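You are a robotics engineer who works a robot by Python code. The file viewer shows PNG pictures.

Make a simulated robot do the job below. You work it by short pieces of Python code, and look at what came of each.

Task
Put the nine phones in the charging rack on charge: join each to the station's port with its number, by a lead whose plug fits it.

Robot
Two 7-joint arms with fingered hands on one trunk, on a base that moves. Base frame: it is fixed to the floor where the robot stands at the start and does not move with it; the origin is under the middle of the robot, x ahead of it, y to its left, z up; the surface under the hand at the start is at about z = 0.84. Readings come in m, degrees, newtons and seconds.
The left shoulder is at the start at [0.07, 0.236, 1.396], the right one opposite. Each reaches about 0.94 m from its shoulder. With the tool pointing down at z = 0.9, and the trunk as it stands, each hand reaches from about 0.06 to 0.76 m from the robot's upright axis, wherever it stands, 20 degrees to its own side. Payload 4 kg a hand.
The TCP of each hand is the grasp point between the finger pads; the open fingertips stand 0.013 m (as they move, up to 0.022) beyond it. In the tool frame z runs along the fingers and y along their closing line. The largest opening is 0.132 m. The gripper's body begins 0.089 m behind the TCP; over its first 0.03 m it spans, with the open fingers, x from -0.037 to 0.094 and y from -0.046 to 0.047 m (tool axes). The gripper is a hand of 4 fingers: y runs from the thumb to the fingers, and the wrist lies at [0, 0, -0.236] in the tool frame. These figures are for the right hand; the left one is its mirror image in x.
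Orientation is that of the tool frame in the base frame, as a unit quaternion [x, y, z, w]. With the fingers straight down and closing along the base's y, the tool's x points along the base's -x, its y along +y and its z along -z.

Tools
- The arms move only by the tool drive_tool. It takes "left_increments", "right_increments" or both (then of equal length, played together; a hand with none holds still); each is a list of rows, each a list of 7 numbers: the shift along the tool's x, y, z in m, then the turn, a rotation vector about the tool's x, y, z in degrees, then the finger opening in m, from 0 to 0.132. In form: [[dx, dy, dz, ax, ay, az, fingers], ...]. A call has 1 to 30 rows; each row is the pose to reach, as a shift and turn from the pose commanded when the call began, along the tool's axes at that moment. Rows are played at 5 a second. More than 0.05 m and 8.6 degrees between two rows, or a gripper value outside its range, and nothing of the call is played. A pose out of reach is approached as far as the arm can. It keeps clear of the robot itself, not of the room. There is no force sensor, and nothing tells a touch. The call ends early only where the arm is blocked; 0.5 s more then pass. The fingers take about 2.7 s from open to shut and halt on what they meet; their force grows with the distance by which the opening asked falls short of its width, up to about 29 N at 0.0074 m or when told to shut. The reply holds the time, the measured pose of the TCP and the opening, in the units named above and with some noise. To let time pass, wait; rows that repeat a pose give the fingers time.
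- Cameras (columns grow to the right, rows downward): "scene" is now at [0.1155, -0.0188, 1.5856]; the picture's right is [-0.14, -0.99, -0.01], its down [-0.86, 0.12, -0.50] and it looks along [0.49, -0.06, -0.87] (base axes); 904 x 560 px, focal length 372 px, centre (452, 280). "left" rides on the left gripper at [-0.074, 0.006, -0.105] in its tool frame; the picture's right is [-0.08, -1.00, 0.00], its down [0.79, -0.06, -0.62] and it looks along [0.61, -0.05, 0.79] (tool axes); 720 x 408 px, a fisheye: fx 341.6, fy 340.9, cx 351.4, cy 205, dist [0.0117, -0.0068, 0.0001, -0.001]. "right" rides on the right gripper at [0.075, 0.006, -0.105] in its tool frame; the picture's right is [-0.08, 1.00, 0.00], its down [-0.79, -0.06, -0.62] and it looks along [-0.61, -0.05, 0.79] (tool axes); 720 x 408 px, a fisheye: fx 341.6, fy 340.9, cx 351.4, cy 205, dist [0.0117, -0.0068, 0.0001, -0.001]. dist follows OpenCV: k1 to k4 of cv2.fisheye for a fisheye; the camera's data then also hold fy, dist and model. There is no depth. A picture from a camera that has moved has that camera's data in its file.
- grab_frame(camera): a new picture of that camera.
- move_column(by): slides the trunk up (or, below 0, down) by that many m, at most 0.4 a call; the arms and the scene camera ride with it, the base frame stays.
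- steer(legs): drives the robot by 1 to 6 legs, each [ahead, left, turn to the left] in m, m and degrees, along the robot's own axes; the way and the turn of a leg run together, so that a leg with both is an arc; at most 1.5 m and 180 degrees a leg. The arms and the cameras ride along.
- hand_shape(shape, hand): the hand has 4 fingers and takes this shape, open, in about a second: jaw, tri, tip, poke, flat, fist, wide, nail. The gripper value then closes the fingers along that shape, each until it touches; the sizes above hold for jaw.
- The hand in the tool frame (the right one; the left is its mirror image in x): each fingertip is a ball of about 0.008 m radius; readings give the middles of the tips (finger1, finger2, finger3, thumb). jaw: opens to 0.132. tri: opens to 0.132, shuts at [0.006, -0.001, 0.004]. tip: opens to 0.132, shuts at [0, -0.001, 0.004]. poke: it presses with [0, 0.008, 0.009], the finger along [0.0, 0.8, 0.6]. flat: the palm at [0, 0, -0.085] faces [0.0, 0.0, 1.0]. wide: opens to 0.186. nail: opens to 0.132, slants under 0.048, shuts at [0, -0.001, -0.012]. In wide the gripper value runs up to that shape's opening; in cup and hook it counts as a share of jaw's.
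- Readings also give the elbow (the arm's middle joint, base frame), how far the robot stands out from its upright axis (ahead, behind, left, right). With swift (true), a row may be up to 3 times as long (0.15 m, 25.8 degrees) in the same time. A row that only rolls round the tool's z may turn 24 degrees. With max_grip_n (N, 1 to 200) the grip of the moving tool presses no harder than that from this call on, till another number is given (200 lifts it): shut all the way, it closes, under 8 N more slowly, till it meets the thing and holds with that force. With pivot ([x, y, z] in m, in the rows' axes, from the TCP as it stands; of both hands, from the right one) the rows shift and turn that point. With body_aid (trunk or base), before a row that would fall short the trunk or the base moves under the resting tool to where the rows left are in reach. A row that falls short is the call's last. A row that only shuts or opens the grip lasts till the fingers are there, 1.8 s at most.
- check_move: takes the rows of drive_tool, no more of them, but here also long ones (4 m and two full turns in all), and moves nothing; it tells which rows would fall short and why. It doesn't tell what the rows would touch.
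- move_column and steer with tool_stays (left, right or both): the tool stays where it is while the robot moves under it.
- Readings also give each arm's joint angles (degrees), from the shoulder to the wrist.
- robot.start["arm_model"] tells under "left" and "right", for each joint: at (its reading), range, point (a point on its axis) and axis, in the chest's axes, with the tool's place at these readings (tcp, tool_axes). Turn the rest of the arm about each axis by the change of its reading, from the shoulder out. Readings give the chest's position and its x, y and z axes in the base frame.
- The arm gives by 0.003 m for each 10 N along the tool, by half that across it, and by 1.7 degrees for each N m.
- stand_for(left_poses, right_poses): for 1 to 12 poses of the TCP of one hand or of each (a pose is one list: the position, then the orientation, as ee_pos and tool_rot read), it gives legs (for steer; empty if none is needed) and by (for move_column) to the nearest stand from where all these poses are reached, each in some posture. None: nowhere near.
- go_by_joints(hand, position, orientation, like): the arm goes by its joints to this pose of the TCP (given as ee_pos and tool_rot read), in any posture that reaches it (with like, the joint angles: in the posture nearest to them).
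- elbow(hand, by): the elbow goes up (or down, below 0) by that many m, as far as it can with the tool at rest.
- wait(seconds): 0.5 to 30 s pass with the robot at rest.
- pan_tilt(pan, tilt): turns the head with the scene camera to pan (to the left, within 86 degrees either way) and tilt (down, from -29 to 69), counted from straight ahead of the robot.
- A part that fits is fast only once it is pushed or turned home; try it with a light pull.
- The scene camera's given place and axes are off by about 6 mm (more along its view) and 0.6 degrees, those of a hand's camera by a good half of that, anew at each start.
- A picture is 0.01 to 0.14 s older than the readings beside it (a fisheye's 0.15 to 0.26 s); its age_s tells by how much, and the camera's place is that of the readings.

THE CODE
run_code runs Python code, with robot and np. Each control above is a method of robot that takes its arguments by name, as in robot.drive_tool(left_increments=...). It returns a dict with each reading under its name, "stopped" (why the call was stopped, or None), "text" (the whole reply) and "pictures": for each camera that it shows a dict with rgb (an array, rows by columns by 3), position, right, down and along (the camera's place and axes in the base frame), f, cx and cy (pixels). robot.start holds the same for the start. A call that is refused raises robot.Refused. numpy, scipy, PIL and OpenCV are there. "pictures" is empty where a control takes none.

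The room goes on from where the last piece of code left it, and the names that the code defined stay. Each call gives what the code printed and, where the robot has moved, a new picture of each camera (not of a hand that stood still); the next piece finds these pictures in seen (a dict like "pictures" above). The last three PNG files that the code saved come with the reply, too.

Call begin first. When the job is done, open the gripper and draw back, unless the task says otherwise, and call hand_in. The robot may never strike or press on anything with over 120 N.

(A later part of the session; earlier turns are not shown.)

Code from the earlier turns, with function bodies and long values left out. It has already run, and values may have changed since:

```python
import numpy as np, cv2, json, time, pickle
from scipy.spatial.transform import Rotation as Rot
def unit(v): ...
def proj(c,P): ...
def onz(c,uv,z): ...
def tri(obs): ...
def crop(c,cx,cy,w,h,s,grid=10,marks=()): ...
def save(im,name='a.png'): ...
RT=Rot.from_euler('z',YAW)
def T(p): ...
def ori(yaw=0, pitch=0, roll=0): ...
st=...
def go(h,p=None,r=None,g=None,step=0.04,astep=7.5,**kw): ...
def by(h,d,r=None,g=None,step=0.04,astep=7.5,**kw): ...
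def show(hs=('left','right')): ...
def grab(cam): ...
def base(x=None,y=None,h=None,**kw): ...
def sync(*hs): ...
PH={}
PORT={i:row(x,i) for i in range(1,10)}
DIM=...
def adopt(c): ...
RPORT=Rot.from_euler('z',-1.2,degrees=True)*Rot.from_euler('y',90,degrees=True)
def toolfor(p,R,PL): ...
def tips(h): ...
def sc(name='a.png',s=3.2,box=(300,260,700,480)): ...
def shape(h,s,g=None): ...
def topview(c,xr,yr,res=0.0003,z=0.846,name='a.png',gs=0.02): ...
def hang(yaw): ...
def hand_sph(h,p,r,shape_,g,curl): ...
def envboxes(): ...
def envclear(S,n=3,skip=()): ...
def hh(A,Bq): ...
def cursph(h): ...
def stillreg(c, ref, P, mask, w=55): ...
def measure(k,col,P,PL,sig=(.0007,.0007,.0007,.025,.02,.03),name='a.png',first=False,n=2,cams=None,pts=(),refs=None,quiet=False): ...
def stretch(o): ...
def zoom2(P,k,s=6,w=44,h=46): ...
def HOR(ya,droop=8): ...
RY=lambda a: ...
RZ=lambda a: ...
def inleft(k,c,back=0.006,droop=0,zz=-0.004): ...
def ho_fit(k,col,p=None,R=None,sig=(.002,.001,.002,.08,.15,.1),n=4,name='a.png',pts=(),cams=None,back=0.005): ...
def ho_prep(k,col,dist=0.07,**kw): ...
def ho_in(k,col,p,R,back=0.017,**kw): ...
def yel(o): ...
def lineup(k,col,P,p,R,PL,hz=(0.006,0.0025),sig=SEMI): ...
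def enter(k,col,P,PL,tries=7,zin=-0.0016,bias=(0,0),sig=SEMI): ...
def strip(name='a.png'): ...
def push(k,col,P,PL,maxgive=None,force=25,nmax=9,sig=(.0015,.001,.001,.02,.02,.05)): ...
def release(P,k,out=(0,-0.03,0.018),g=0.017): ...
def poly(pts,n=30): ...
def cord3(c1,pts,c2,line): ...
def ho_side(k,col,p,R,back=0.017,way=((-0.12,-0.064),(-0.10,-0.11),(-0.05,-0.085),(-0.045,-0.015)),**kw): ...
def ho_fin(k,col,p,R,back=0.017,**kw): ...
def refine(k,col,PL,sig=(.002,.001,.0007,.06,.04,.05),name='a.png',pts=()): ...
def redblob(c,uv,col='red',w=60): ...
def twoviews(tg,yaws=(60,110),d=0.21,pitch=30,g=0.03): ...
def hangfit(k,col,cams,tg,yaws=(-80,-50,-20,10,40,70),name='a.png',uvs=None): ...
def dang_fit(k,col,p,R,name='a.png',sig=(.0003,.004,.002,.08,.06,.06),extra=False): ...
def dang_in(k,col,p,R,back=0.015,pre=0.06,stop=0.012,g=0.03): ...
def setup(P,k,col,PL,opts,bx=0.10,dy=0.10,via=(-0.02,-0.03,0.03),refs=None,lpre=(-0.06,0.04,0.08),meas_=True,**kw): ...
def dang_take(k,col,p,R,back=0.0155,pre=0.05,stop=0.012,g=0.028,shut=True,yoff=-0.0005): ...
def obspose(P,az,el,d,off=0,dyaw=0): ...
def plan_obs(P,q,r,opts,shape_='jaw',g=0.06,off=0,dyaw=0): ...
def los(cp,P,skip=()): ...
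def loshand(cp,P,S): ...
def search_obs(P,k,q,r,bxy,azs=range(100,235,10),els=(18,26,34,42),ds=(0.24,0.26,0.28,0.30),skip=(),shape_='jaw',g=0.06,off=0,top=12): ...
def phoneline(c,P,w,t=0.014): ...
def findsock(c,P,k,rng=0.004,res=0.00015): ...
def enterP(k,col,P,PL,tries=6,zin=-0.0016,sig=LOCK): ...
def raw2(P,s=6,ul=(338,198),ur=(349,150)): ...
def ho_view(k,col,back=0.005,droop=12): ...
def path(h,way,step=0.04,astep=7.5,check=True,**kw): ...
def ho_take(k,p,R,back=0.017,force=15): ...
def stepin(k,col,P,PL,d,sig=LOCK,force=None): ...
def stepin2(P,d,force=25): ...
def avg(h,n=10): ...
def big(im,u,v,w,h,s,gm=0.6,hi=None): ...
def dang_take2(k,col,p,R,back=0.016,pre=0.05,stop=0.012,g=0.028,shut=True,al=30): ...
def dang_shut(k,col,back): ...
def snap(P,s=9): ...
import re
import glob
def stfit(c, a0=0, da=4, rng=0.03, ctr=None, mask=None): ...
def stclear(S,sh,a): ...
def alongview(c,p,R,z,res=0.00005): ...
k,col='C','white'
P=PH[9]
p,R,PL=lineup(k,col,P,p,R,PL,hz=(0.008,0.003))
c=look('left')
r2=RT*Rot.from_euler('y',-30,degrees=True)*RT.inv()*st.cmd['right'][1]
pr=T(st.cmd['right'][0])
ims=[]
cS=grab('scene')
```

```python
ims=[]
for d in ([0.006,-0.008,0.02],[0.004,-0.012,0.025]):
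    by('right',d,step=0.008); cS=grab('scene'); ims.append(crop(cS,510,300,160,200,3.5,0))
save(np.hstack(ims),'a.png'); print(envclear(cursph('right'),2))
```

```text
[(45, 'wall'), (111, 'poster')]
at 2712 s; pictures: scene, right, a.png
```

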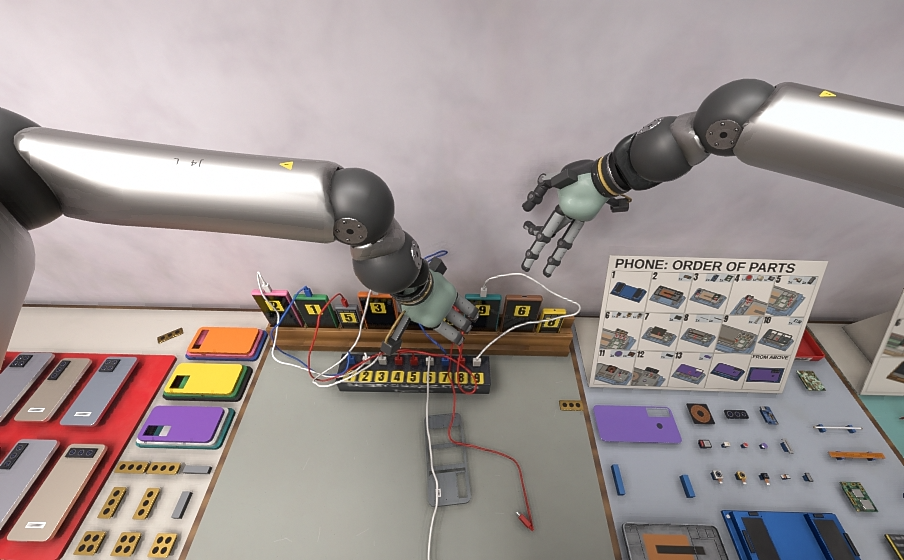

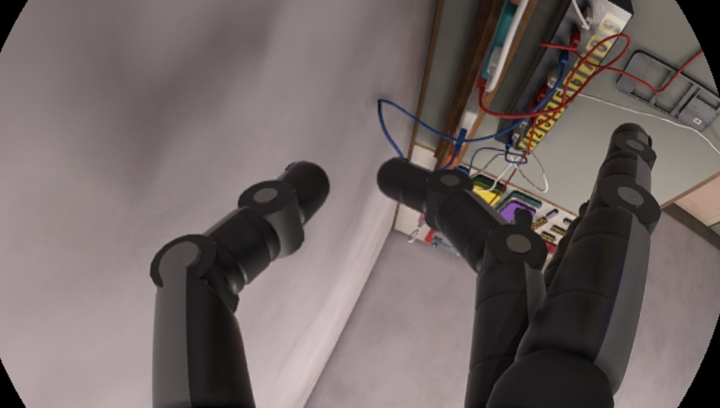

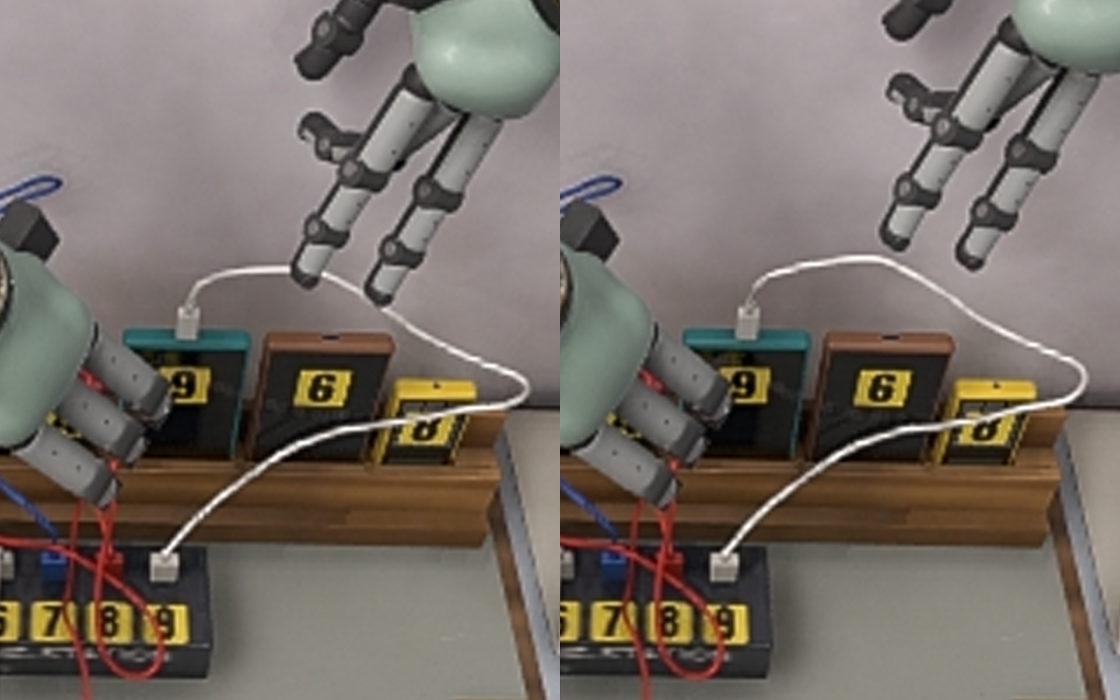

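```python
by('right',[-0.02,0,0.04],step=0.015); go('right',[0.56,-0.44,1.24],ori(85,20),step=0.03)
by('left',[-0.03,0.0,0.05]); sync('left'); go('left',[0.62,-0.22,1.17],ori(130,-22),step=0.025)
robot.wait(seconds=1); cL=look('left'); cS=grab('scene'); cR=look('right'); G=np.array([0.74,-0.35,1.0])
save(np.hstack([stretch(crop(cc,*proj(cc,G),w,w,640/w,20)) for cc,w in ((cS,150),(cL,260))]),'a.png')
save(stretch(crop(cR,*proj(cR,G),360,300,2.5,20)),'b.png')
```

```text
at 2720 s; pictures: scene, right, left, a.png, b.png
```

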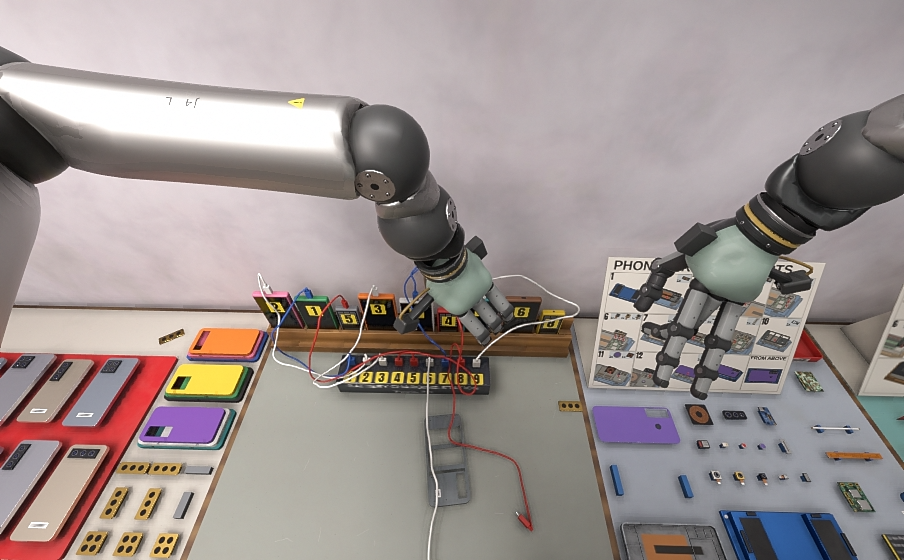

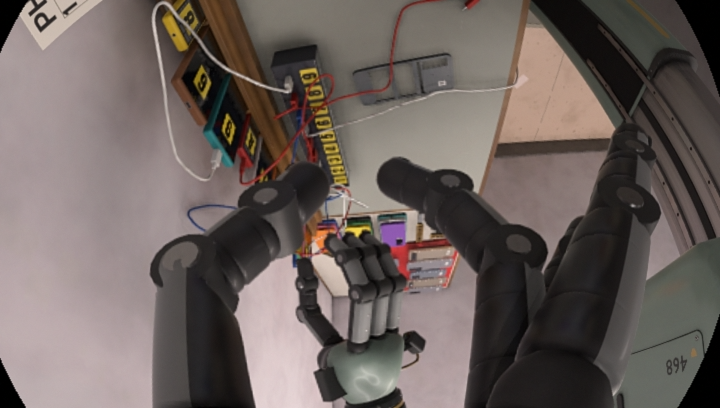

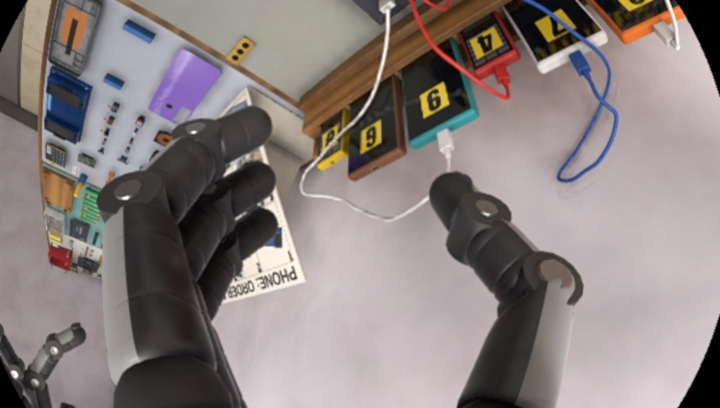

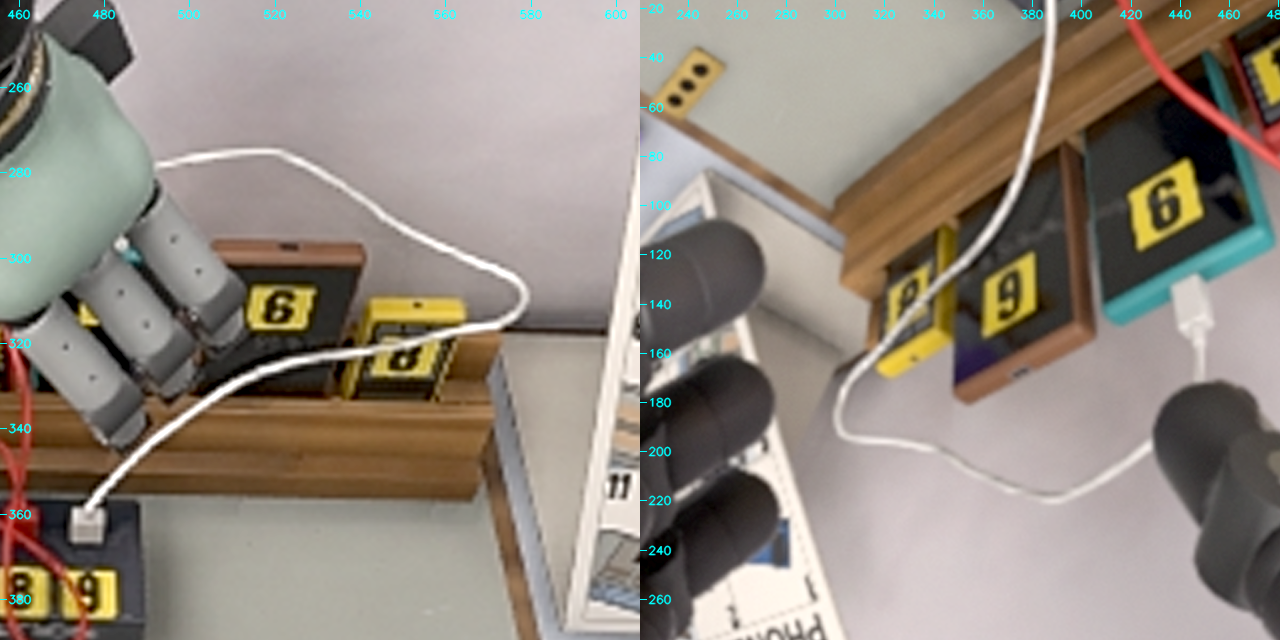

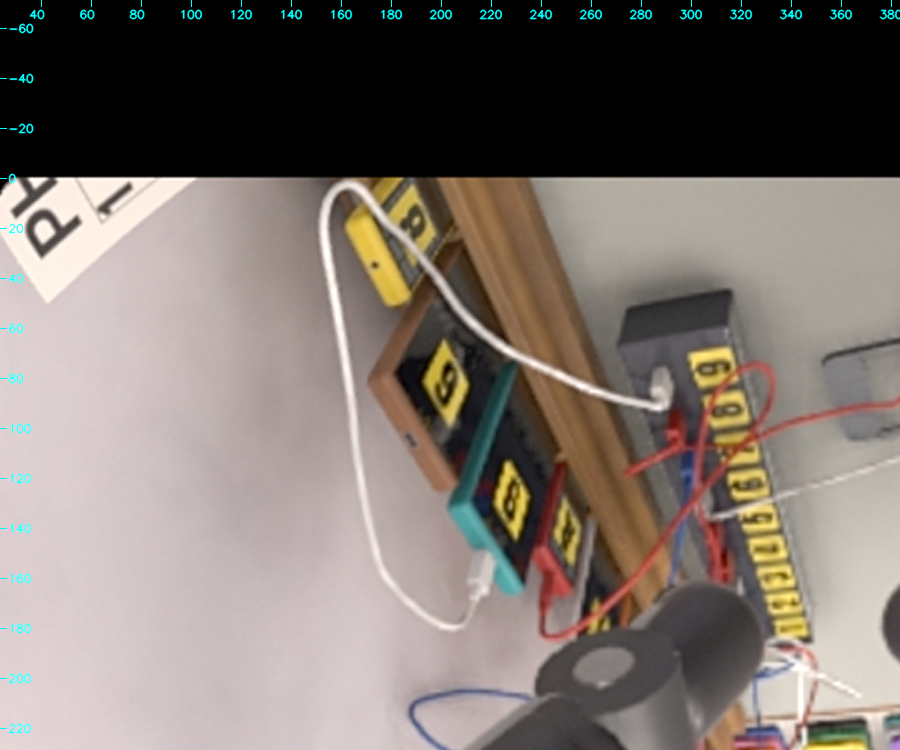

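```python
lR=[(205,180),(190,175),(176,157),(168,120),(161,70),(154,25),(156,8),(163,2),(172,10),(190,30),(210,55),(235,75),(265,88),(287,92)]
lS1=[(495,278),(520,275),(535,283),(550,294),(570,302),(578,307)]; lS2=[(576,314),(560,318),(540,322),(520,326),(500,336),(485,349)]
lL1=[(425,199),(390,219),(365,212),(340,200),(315,196),(302,190)]; lL2=[(304,175),(320,155),(340,135),(362,112),(377,85),(386,45)]
Xa=cord3(cS,lS1,cR,lR[:8]); Xb=cord3(cS,lS2,cR,lR[6:]); print(Xa,Xb,sep='\n')
Xc=cord3(cL,lL1,cR,lR[:8]); Xd=cord3(cL,lL2,cR,lR[6:]); print(Xc,Xd,sep='\n')
st.cords[9]=poly([tuple(x) for x in np.vstack([Xc,Xd])],6); C=(st.cords[9],np.full(len(st.cords[9]),0.0015))
for n_,kk,Rt in ((6,'C',RPORT),(8,'P',RPORT),(8,'P',hang(-25)),(8,'P',hang(20))):
    q,r=toolfor(PH[n_]+[0,0,DIM[kk]['l']+0.015],Rt,PL)
    print(n_,[hh(hand_sph('right',q+[0,0,dz],r,'tip',0.003,1),C) for dz in (0.03,0,-0.022)],envclear(hand_sph('right',q-[0,0,0.023],r,'tip',0.016,None),3,('ph%d'%n_,)))
```

```text
[[ 0.7757 -0.2716  1.076 ]
 [ 0.7688 -0.3187  1.0882]
 [ 0.7108 -0.332   1.1345]
 [ 0.757  -0.3831  1.0487]
 [ 0.7447 -0.4231  1.0385]
 [ 0.7462 -0.4442  1.02  ]]
[[ 0.7534 -0.45    0.9864]
 [ 0.786  -0.4349  0.9272]
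 [ 0.8278 -0.4084  0.8527]
 [ 0.8582 -0.3697  0.7913]
 [ 0.7419 -0.2935  0.9194]
 [ 0.7105 -0.2583  0.9159]]
[[ 0.7802 -0.2897  1.0732]
 [ 0.7625 -0.3188  1.0906]
 [ 0.7606 -0.3494  1.0722]
 [ 0.7584 -0.3861  1.0436]
 [ 0.7517 -0.4242  1.0253]
 [ 0.7485 -0.449   1.0071]]
[[ 0.75   -0.4507  0.9822]
 [ 0.7481 -0.4168  0.9687]
 [ 0.7583 -0.3918  0.9438]
 [ 0.7521 -0.3461  0.9387]
 [ 0.7356 -0.306   0.9348]
 [ 0.7063 -0.2655  0.926 ]]
6 [2, 7, 18] [(-1, 'poster'), (37, 'ph9'), (57, 'wall')]
8 [8, -2, 10] [(-72, 'poster'), (21, 'ph6'), (58, 'wall')]
8 [6, 0, 14] [(-59, 'poster'), (16, 'ph6'), (73, 'wall')]
8 [8, -3, 3] [(-64, 'poster'), (4, 'wall'), (14, 'ph6')]
at 2720 s; pictures: none, as the robot has not moved
```

```python
print('top-left',tri([(cS,(609,257)),(cL,(305,281)),(cR,(43,49))]))
print('bottom-left',tri([(cS,(588.3,387)),(cL,(247,87))]),onz(cS,np.array([588.3,387]),0.842),onz(cL,np.array([247,87]),0.842))
print('top-right',onz(cS,np.array([826,263]),1.10),'bottom-right',onz(cS,np.array([790,393]),0.842))
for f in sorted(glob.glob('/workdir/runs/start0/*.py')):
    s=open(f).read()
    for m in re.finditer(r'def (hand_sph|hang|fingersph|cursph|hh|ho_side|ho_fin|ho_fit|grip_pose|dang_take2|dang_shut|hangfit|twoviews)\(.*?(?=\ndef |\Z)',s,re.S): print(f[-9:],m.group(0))
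```

```text
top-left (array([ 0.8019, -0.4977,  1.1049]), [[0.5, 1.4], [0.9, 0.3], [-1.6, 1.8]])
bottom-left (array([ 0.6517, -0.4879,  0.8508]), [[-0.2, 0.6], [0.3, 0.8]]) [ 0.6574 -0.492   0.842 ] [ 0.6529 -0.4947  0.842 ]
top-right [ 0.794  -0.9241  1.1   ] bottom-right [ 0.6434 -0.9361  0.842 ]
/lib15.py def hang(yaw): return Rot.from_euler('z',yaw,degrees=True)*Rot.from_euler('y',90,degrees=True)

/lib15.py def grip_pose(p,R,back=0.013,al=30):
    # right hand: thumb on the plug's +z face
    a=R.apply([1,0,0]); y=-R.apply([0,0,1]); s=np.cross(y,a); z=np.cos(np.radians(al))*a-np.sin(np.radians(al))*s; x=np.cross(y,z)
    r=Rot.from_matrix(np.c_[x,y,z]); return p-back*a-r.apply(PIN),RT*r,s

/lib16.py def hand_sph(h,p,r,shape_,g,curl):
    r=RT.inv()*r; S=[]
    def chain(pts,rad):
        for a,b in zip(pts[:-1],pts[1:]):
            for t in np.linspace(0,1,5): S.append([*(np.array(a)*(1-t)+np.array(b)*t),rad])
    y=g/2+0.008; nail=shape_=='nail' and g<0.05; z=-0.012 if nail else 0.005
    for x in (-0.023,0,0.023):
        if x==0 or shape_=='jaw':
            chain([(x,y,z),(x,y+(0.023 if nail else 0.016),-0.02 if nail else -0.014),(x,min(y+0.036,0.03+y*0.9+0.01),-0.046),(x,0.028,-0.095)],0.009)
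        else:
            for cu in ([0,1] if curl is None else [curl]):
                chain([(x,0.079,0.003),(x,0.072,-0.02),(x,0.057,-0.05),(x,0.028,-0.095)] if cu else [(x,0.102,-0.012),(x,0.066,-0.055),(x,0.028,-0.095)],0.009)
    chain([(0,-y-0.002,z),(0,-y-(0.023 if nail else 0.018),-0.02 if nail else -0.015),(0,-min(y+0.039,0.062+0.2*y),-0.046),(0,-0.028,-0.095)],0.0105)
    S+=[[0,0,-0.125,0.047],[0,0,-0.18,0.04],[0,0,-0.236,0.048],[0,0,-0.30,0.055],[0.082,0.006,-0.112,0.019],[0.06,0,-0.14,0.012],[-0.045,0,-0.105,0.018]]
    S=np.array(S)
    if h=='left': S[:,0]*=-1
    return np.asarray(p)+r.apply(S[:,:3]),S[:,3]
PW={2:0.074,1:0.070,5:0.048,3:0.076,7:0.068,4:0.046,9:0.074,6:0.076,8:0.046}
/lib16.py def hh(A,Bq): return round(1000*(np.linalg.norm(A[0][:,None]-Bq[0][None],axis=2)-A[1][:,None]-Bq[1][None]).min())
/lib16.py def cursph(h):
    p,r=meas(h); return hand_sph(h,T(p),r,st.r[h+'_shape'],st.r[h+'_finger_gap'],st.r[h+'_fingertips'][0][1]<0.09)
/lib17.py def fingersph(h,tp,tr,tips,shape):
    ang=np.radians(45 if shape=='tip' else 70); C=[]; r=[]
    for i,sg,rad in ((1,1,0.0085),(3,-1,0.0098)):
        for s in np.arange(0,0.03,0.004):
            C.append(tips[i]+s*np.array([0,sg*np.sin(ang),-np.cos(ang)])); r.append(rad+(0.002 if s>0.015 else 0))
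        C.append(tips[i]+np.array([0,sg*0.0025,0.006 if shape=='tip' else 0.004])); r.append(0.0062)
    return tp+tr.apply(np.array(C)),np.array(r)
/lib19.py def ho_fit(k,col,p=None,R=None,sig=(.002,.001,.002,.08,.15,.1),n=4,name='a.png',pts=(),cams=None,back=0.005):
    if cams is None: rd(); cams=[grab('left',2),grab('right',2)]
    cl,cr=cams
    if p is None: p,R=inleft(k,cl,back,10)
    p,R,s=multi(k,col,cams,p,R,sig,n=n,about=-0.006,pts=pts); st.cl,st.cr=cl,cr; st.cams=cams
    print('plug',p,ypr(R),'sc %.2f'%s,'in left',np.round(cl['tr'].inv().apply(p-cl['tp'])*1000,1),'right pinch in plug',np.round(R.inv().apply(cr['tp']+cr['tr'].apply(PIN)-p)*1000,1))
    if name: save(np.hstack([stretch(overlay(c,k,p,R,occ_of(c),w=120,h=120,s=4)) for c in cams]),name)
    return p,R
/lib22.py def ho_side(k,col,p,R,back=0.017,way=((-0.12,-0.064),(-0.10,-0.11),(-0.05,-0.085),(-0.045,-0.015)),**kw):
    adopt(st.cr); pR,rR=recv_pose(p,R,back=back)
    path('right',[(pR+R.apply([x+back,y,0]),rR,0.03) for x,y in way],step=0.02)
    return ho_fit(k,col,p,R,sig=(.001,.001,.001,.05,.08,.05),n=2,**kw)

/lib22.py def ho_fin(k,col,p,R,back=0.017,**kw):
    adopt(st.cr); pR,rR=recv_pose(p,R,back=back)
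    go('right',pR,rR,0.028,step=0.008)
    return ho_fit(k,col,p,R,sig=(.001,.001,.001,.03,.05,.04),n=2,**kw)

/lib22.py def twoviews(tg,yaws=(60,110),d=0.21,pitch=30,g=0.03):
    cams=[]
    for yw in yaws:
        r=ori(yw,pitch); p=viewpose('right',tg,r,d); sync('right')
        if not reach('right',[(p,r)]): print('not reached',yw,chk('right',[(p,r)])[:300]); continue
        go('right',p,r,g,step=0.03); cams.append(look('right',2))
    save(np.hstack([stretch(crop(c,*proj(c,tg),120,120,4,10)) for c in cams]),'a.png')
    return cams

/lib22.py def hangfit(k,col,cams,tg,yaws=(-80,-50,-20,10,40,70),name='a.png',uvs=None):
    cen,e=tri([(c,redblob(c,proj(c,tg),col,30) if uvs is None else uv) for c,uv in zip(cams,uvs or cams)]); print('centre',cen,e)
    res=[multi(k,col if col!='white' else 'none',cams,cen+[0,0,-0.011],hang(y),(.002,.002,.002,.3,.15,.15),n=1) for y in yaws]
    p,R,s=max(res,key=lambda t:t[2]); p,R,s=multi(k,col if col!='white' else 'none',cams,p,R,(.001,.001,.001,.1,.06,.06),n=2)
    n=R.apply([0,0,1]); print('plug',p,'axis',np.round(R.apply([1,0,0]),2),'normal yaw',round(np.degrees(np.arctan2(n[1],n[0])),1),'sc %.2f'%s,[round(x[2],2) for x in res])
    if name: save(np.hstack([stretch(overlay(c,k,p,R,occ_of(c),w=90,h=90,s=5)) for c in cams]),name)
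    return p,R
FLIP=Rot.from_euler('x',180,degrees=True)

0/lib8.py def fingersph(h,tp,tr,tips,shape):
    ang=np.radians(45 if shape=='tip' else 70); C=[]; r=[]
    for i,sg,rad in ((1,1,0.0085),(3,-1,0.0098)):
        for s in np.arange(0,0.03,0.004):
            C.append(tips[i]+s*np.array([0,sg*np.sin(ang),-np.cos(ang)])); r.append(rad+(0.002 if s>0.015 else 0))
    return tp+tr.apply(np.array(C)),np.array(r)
at 2720 s; pictures: none, as the robot has not moved
```

```python
src=r'''
def posterdist(C):
    # A-frame: front panel from (0.653,0.842) to (0.802,1.105); left edge at Y -0.492
    n=unit(np.array([-(1.105-0.842),0.802-0.653])); d1=(C[:,[0,2]]-[0.653,0.842])@n; d2=C[:,2]-1.107; d3=C[:,1]+0.492
    D=np.c_[d1,d2,d3]; return np.where(D.max(1)>0,np.hypot(np.maximum(np.maximum(d1,d2),0),np.maximum(d3,0)),D.max(1))
def envclear(S,n=3,skip=()):
    C,r=S; o=[(round(1000*(posterdist(C)-r).min()),'poster')]
    for k,(lo,hi) in envboxes().items():
        if k in skip or k=='poster': continue
        lo=np.array(lo); hi=np.array(hi); d=np.maximum(lo-C,C-hi); o.append((round(1000*(np.linalg.norm(np.maximum(d,0),axis=1)+np.minimum(d.max(1),0)-r).min()),k))
    return sorted(o)[:n]
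'''
exec(src); open('/workdir/runs/start0/lib23.py','a').write(src)
for n_,kk,yw in ((6,'C',-1.2),(8,'P',-10),(8,'P',-20),(8,'P',-30)):
    q,r=toolfor(PH[n_]+[0,0,DIM[kk]['l']+0.015],hang(yw),PL)
    print(n_,yw,envclear(hand_sph('right',q-[0,0,0.023],r,'tip',0.016,None),3,('ph%d'%n_,)))
sync(); go('left',[0.55,-0.10,1.20],ori(130,-5),step=0.03); go('right',[0.56,-0.46,1.22],ori(85,25),step=0.03)
print(base(-0.12,-0.17,0)); sync(); shape('left','nail',0.018)
go('left',[0.36,-0.11,0.98],ori(175,0,3),step=0.03); c=look('left'); cS=grab('scene'); show()
topview(c,(0.24,0.46),(-0.26,0.0),res=0.0003,z=0.848,name='a.png',gs=0.02)
```

```text
6 -1.2 [(23, 'poster'), (37, 'ph9'), (57, 'wall')]
8 -10 [(1, 'poster'), (20, 'ph6'), (63, 'wall')]
8 -20 [(11, 'poster'), (17, 'ph6'), (69, 'wall')]
8 -30 [(15, 'ph6'), (19, 'poster'), (73, 'ph9')]
STOPPED: stopped in leg 1: the robot was blocked (the scanner: something stands in the base's way); the commanded pose is now the measured one
[-0.1176 -0.1714 -0.2   ]
left T [ 0.3601 -0.1116  0.9791] err mm [ 0.1 -1.6 -0.9] deg [ 0.1 -0.2 -0.1] gap 0.0185 J [92.5, 17.6, -115.8, 101.8, -62.4, -3.0, 77.8] elb [0.29 0.14 1.42]
right T [ 0.3024 -0.4397  1.2212] err mm [ 1.6  1.1 -0.6] deg [-0.1 -0.  -0.3] gap 0.0159 J [121.2, 80.0, -105.8, 127.1, -76.7, 27.9, -32.0] elb [ 0.03 -0.74  1.46]
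at 2737 s; pictures: scene, right, left, a.png
```

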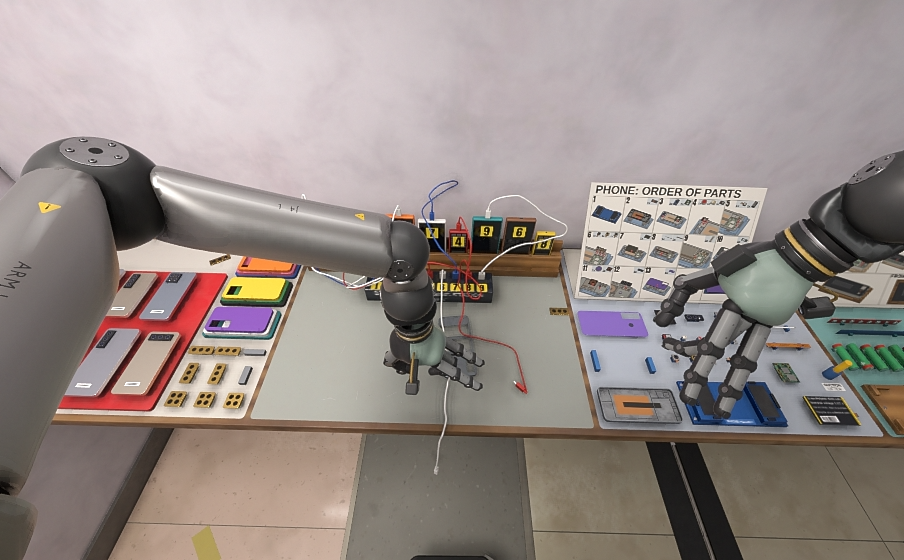

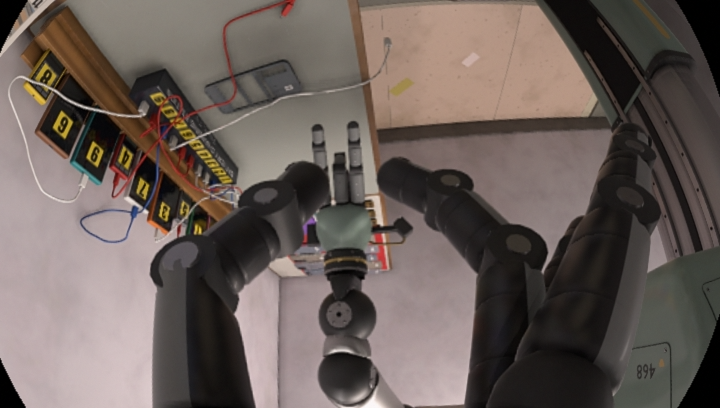

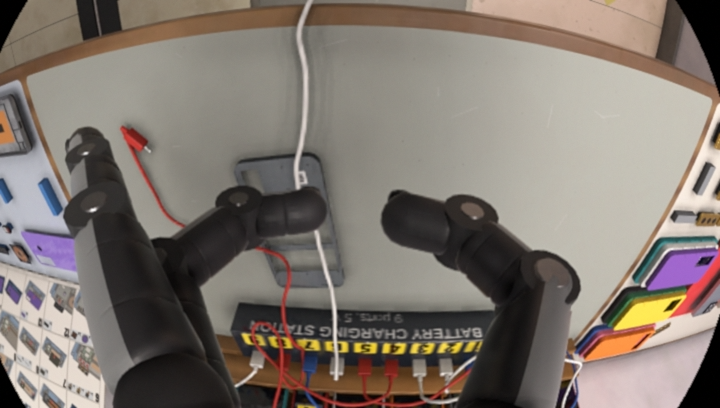

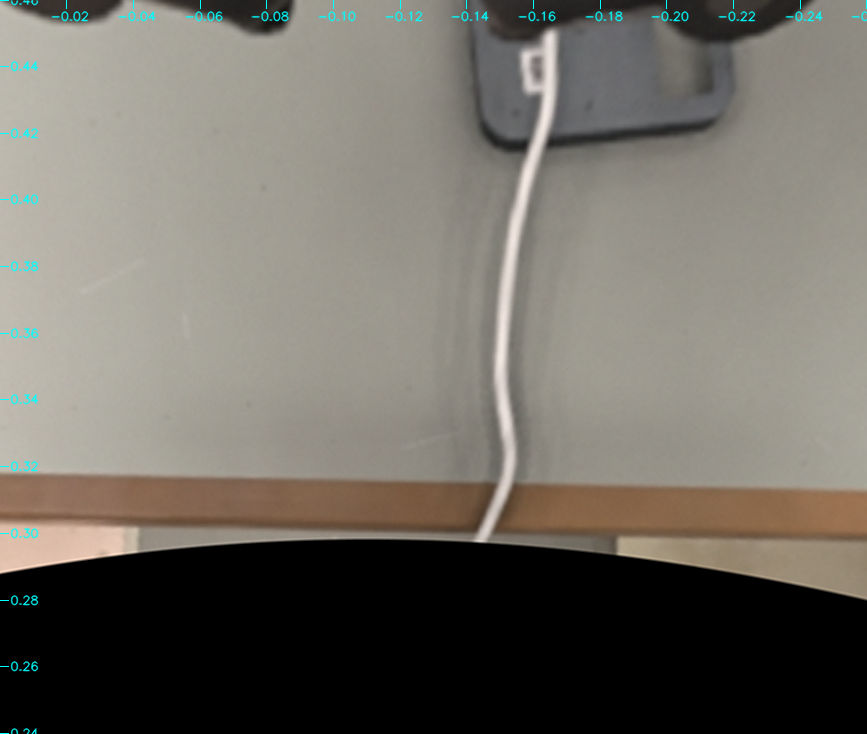

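```python
cR=look('right')
save(np.hstack([stretch(crop(cR,340,70,130,100,5,10)),stretch(crop(c,305,75,100,154,3.25,10))[:500]]) if False else stretch(crop(cR,340,70,130,100,6,10)),'a.png')
save(stretch(crop(c,305,80,120,160,5,10)),'b.png')
```

```text
at 2738 s; pictures: scene, a.png, b.png
```

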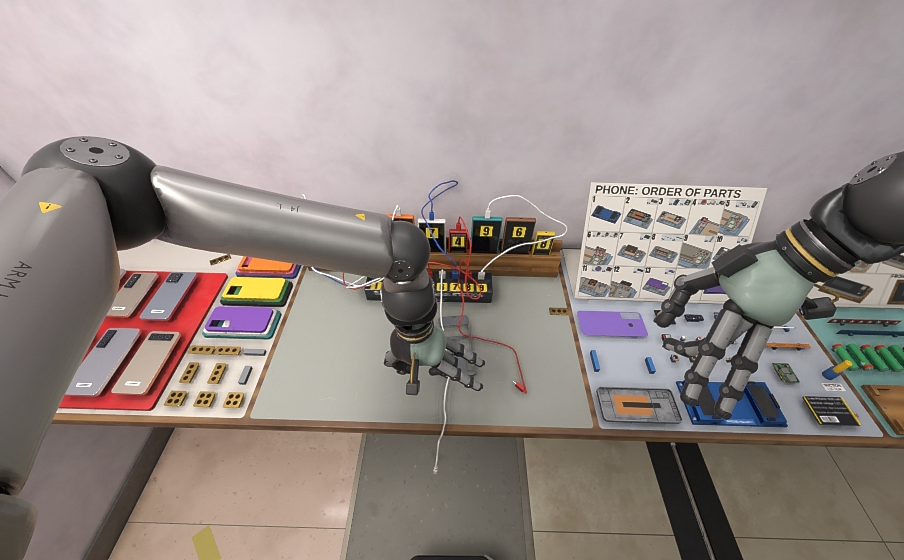

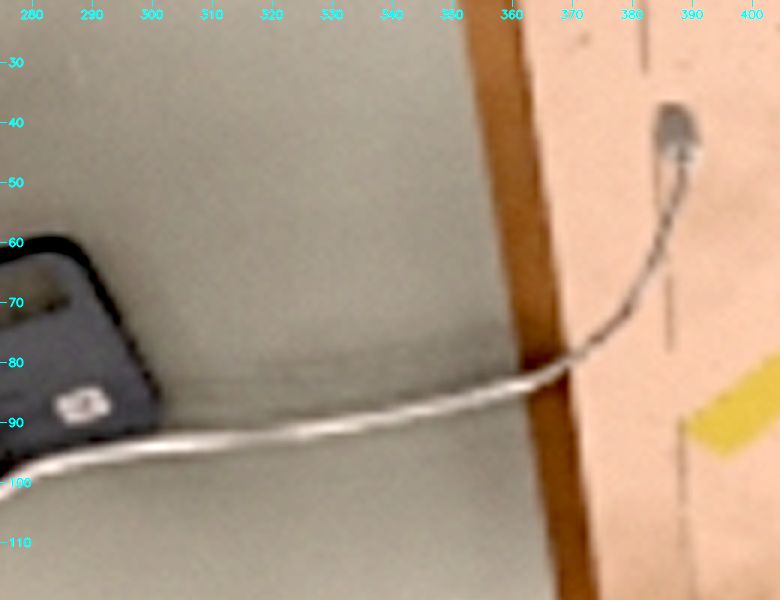

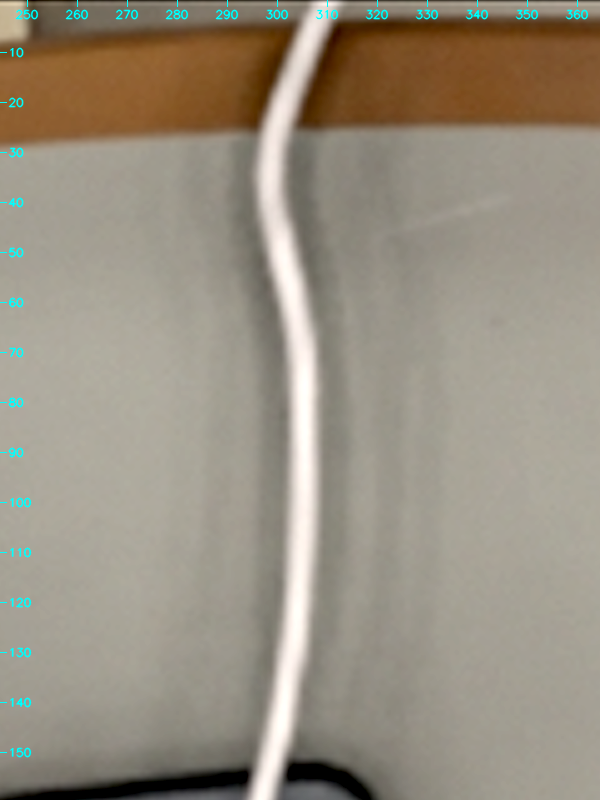

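```python
X=cord3(c,[(300,145),(305,110),(305.5,80),(302,55),(298.5,35),(302,18),(308,3)],cR,[(290,95),(310,93),(325,91.5),(345,87.5),(362,83.5),(372,78),(379,71),(385,59)]); print(X)
print('plug',tri([(cR,(387,41)),(cS,(436.5,470))]))
```

```text
[[ 0.4019 -0.1561  0.8597]
 [ 0.3755 -0.1507  0.8558]
 [ 0.3538 -0.1493  0.8526]
 [ 0.3355 -0.1506  0.8521]
 [ 0.321  -0.1521  0.8517]
 [ 0.3101 -0.1501  0.846 ]
 [ 0.3005 -0.147   0.8368]]
plug (array([ 0.2621, -0.1315,  0.712 ]), [[-1.7, 1.1], [0.7, 1.9]])
at 2738 s; pictures: none, as the robot has not moved
```

```python
rg=ori(180,0,3); G=np.array([0.336,-0.1512,0.0]); sync('left')
go('left',G+[0,0,0.885],rg,0.018,step=0.02); c=look('left'); adopt(c); ims=[crop(c,355,170,200,140,3,0)]
Xn=onz(c,np.array([355.,150.]),0.852); print(proj(c,X[2:6]))
go('left',G+[0,0,0.8455],rg,step=0.008); c=look('left'); ims.append(crop(c,355,170,200,140,3,0)); save(np.hstack(ims),'a.png'); show()
```

```text
[[351.9198 180.4153]
 [352.3441 146.3219]
 [351.5343 116.5246]
 [358.7578  89.3828]]
left T [ 0.3353 -0.1507  0.8445] err mm [-0.7  0.5 -1. ] deg [ 0.1 -0.2  0.1] gap 0.0185 J [77.1, 7.8, -121.9, 85.7, -53.0, -10.8, 78.0] elb [0.28 0.09 1.32]
right T [ 0.3007 -0.4421  1.2225] err mm [-0.  -1.3  0.7] deg [ 0.  -0.1 -0.2] gap 0.0159 J [121.2, 80.0, -105.8, 127.1, -76.7, 27.9, -31.9] elb [ 0.03 -0.75  1.46]
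at 2743 s; pictures: scene, left, a.png
```

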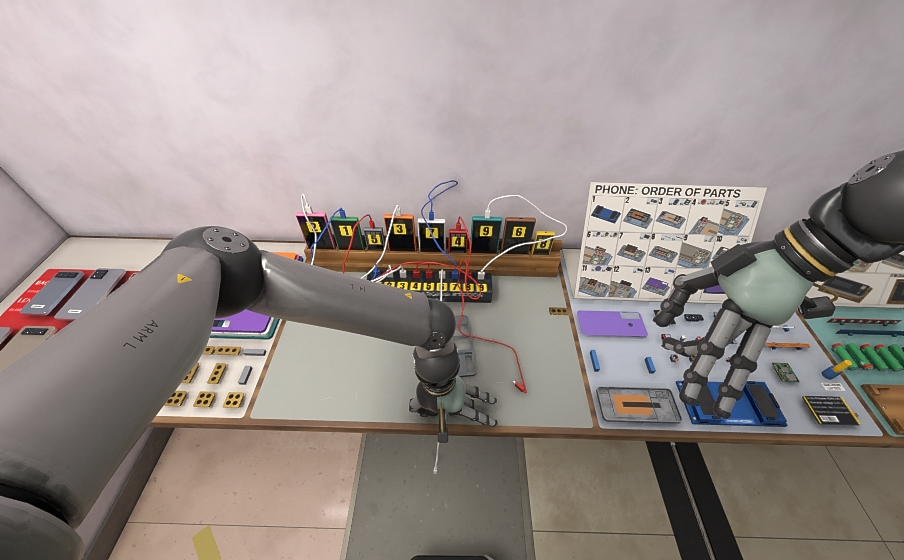

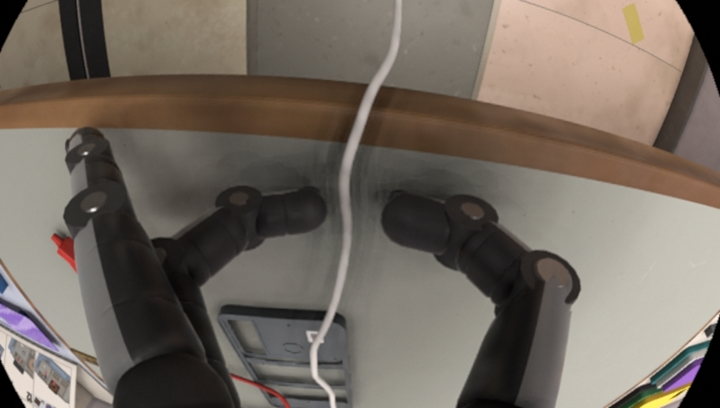

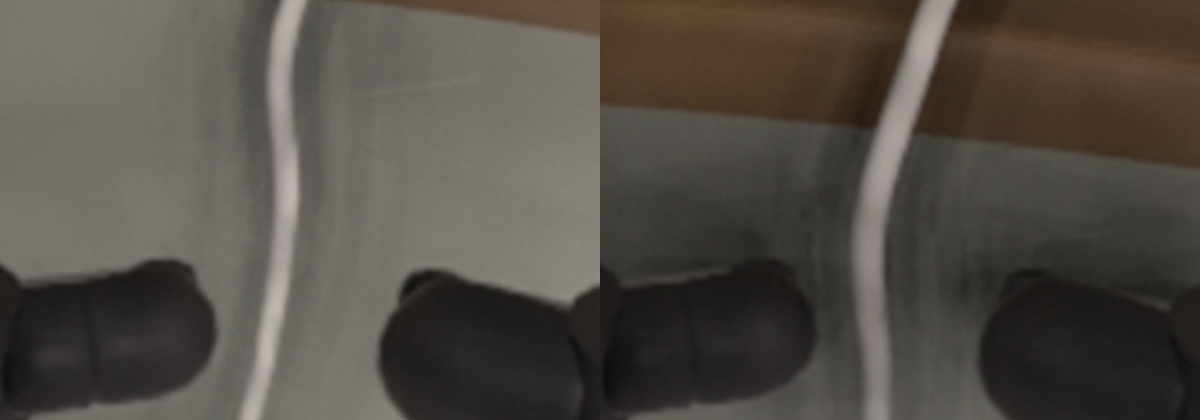

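```python
by('left',[0,-0.002,-0.002]); go('left',g=0.0,max_grip_n=5); print(tips('left'))
top6=PORT[6]+[-0.004,0.004,0.03]
w=[([0.338,-0.152,0.87],rg,None),([0.345,-0.15,0.92],rg,None),([0.365,-0.145,0.99],rg,None),([0.40,-0.12,1.06],ori(174,0,3),None)]
print([round(np.linalg.norm(np.array(a)-top6),3) for a,_,_2 in [([0.336,-0.151,0.85],0,0)]+w])
path('left',w[:1],step=0.006); c=look('left'); save(crop(c,355,170,260,200,3,0),'b.png'); print(tips('left'))
path('left',w[1:],step=0.012); c=look('left'); sc('a.png',s=4,box=(320,250,620,480))
```

```text
(0.0004, [[-23, 99, -9], [0, 6, -9], [23, 101, -11], [0, -11, -11]])
[np.float64(0.353), np.float64(0.348), np.float64(0.338), np.float64(0.326), np.float64(0.317)]
(0.0004, [[-23, 83, 2], [0, 6, -11], [23, 86, 2], [0, -11, -11]])
at 2752 s; pictures: scene, left, b.png, a.png
```

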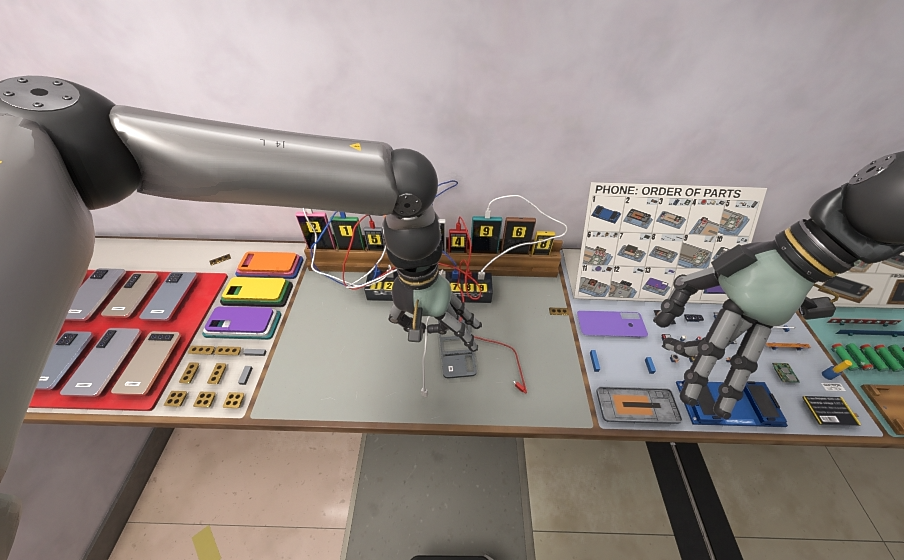

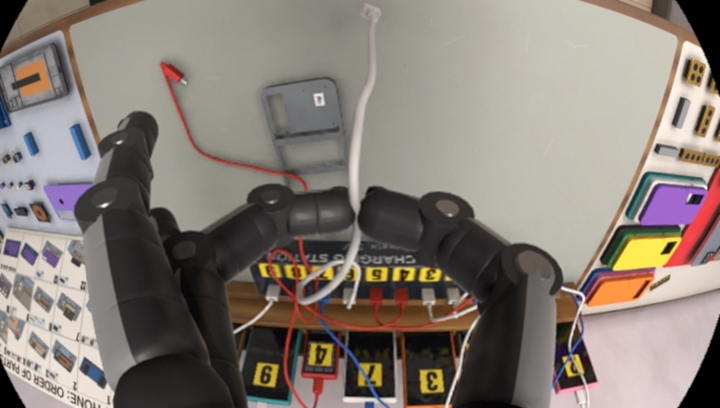

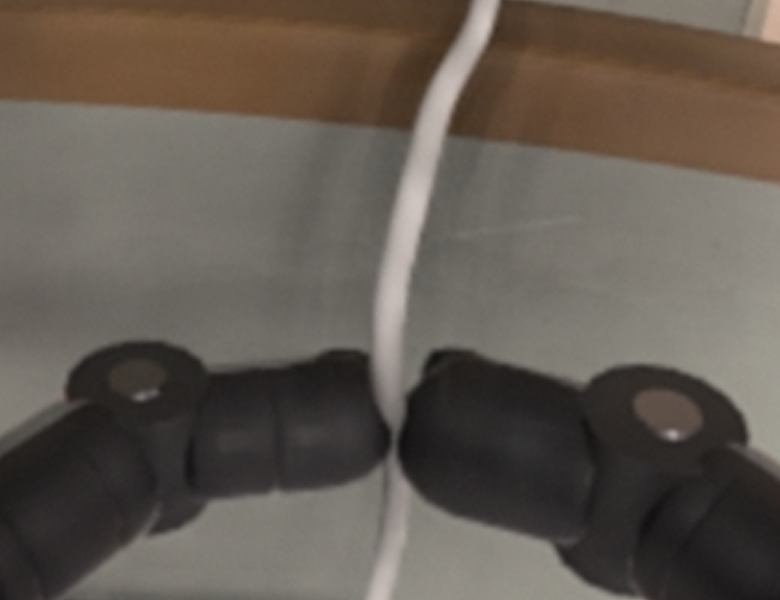

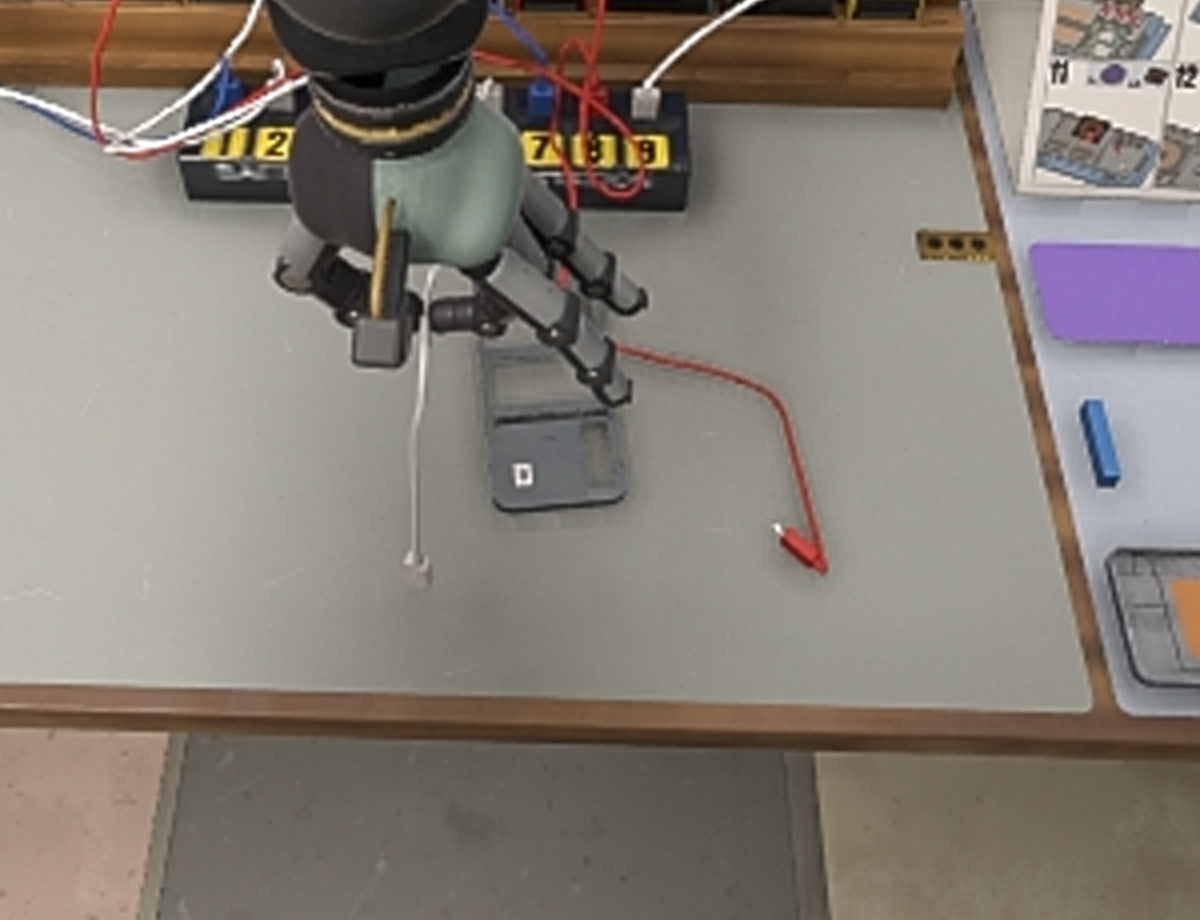

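```python
w=[([0.425,-0.02,1.06],ori(157,0,3),None),([0.458,0.085,1.05],ori(136,0,3),None)]
w2=[([0.456,0.09,1.012],None,None),([0.468,0.078,0.98],None,None),([0.495,0.052,0.925],None,None),([0.53,0.018,0.875],None,None),([0.54,0.008,0.858],None,None)]
print([round(np.linalg.norm(np.array(a)-top6),3) for a,_,_2 in w+w2])
path('left',w,step=0.012,astep=4); robot.wait(seconds=2)
path('left',w2,step=0.008); c=look('left'); sc('a.png',s=4,box=(240,250,540,480))
```

```text
[np.float64(0.318), np.float64(0.344), np.float64(0.336), np.float64(0.312), np.float64(0.269), np.float64(0.224), np.float64(0.214)]
at 2767 s; pictures: scene, left, a.png
```

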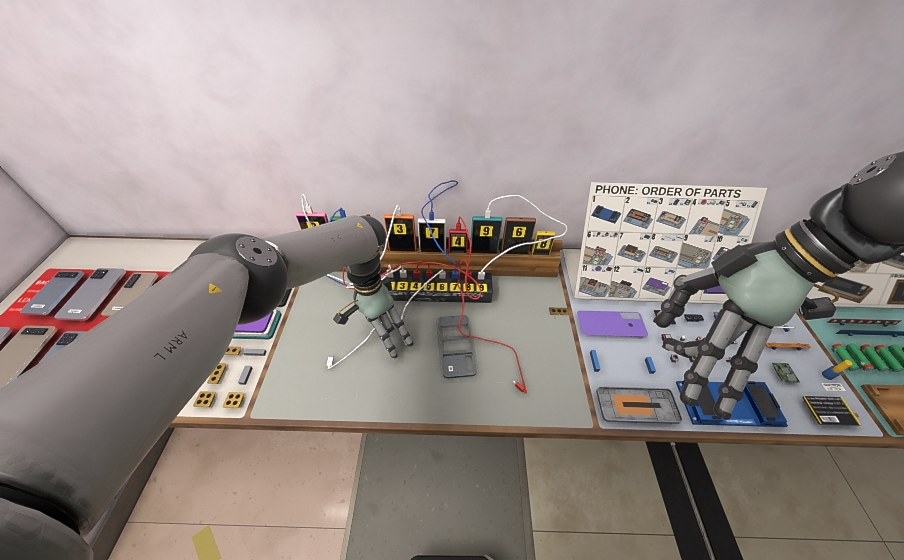

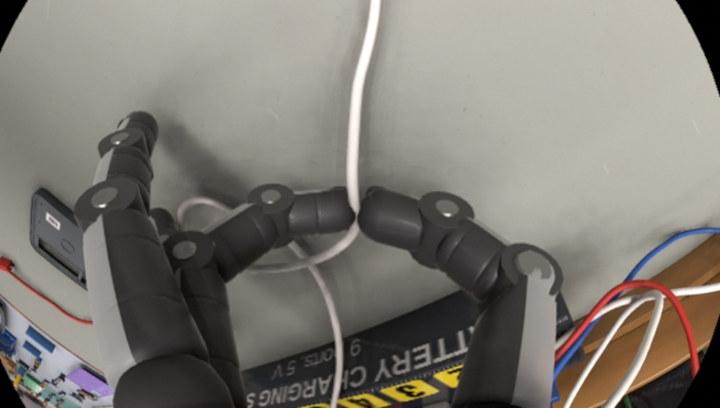

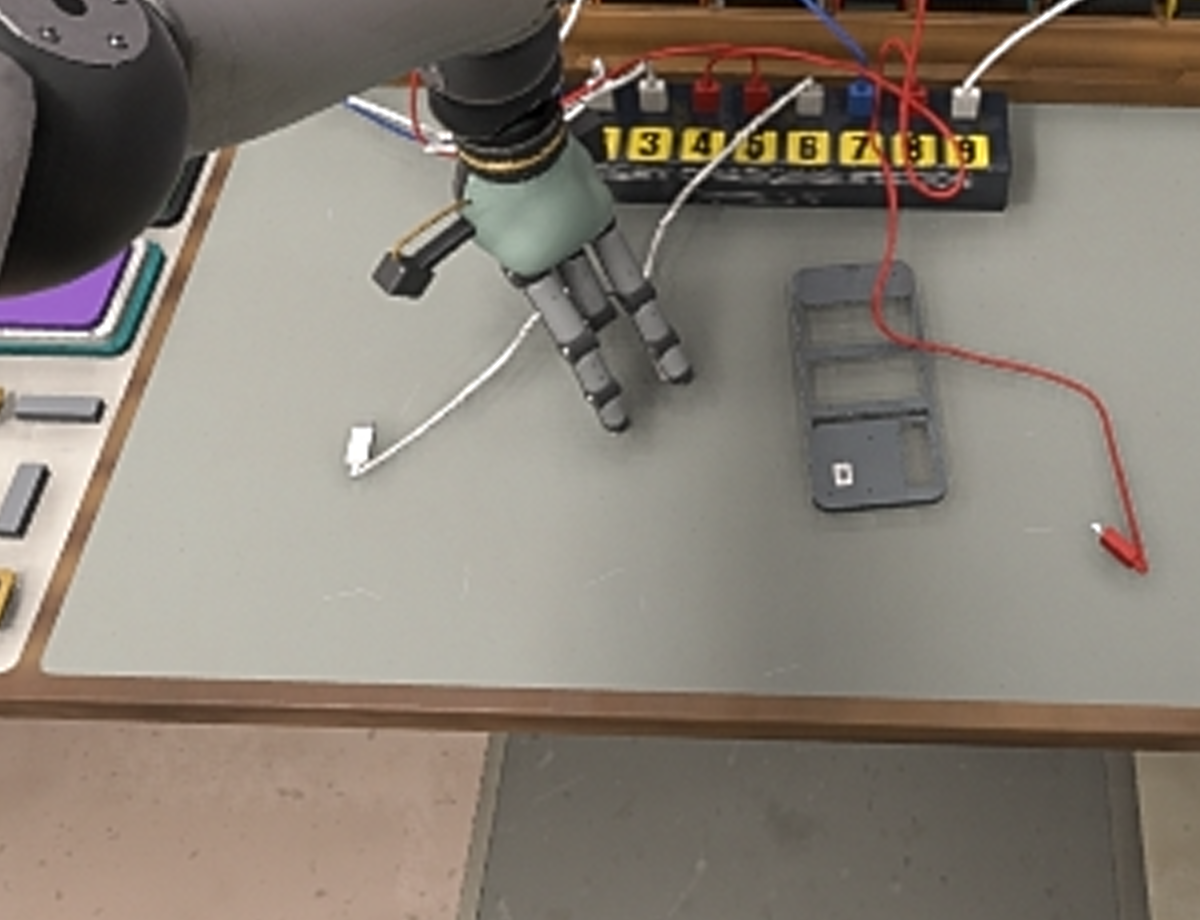

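```python
by('left',[-0.012,0.0,0.008],step=0.006); go('left',g=0.035); c=look('left'); by('left',[0,0,0.025],step=0.008); c2=look('left'); save(np.vstack([c['rgb'],c2['rgb']]),'b.png')
sc('a.png',s=4,box=(240,250,540,480))
```

```text
at 2772 s; pictures: scene, left, b.png, a.png
```

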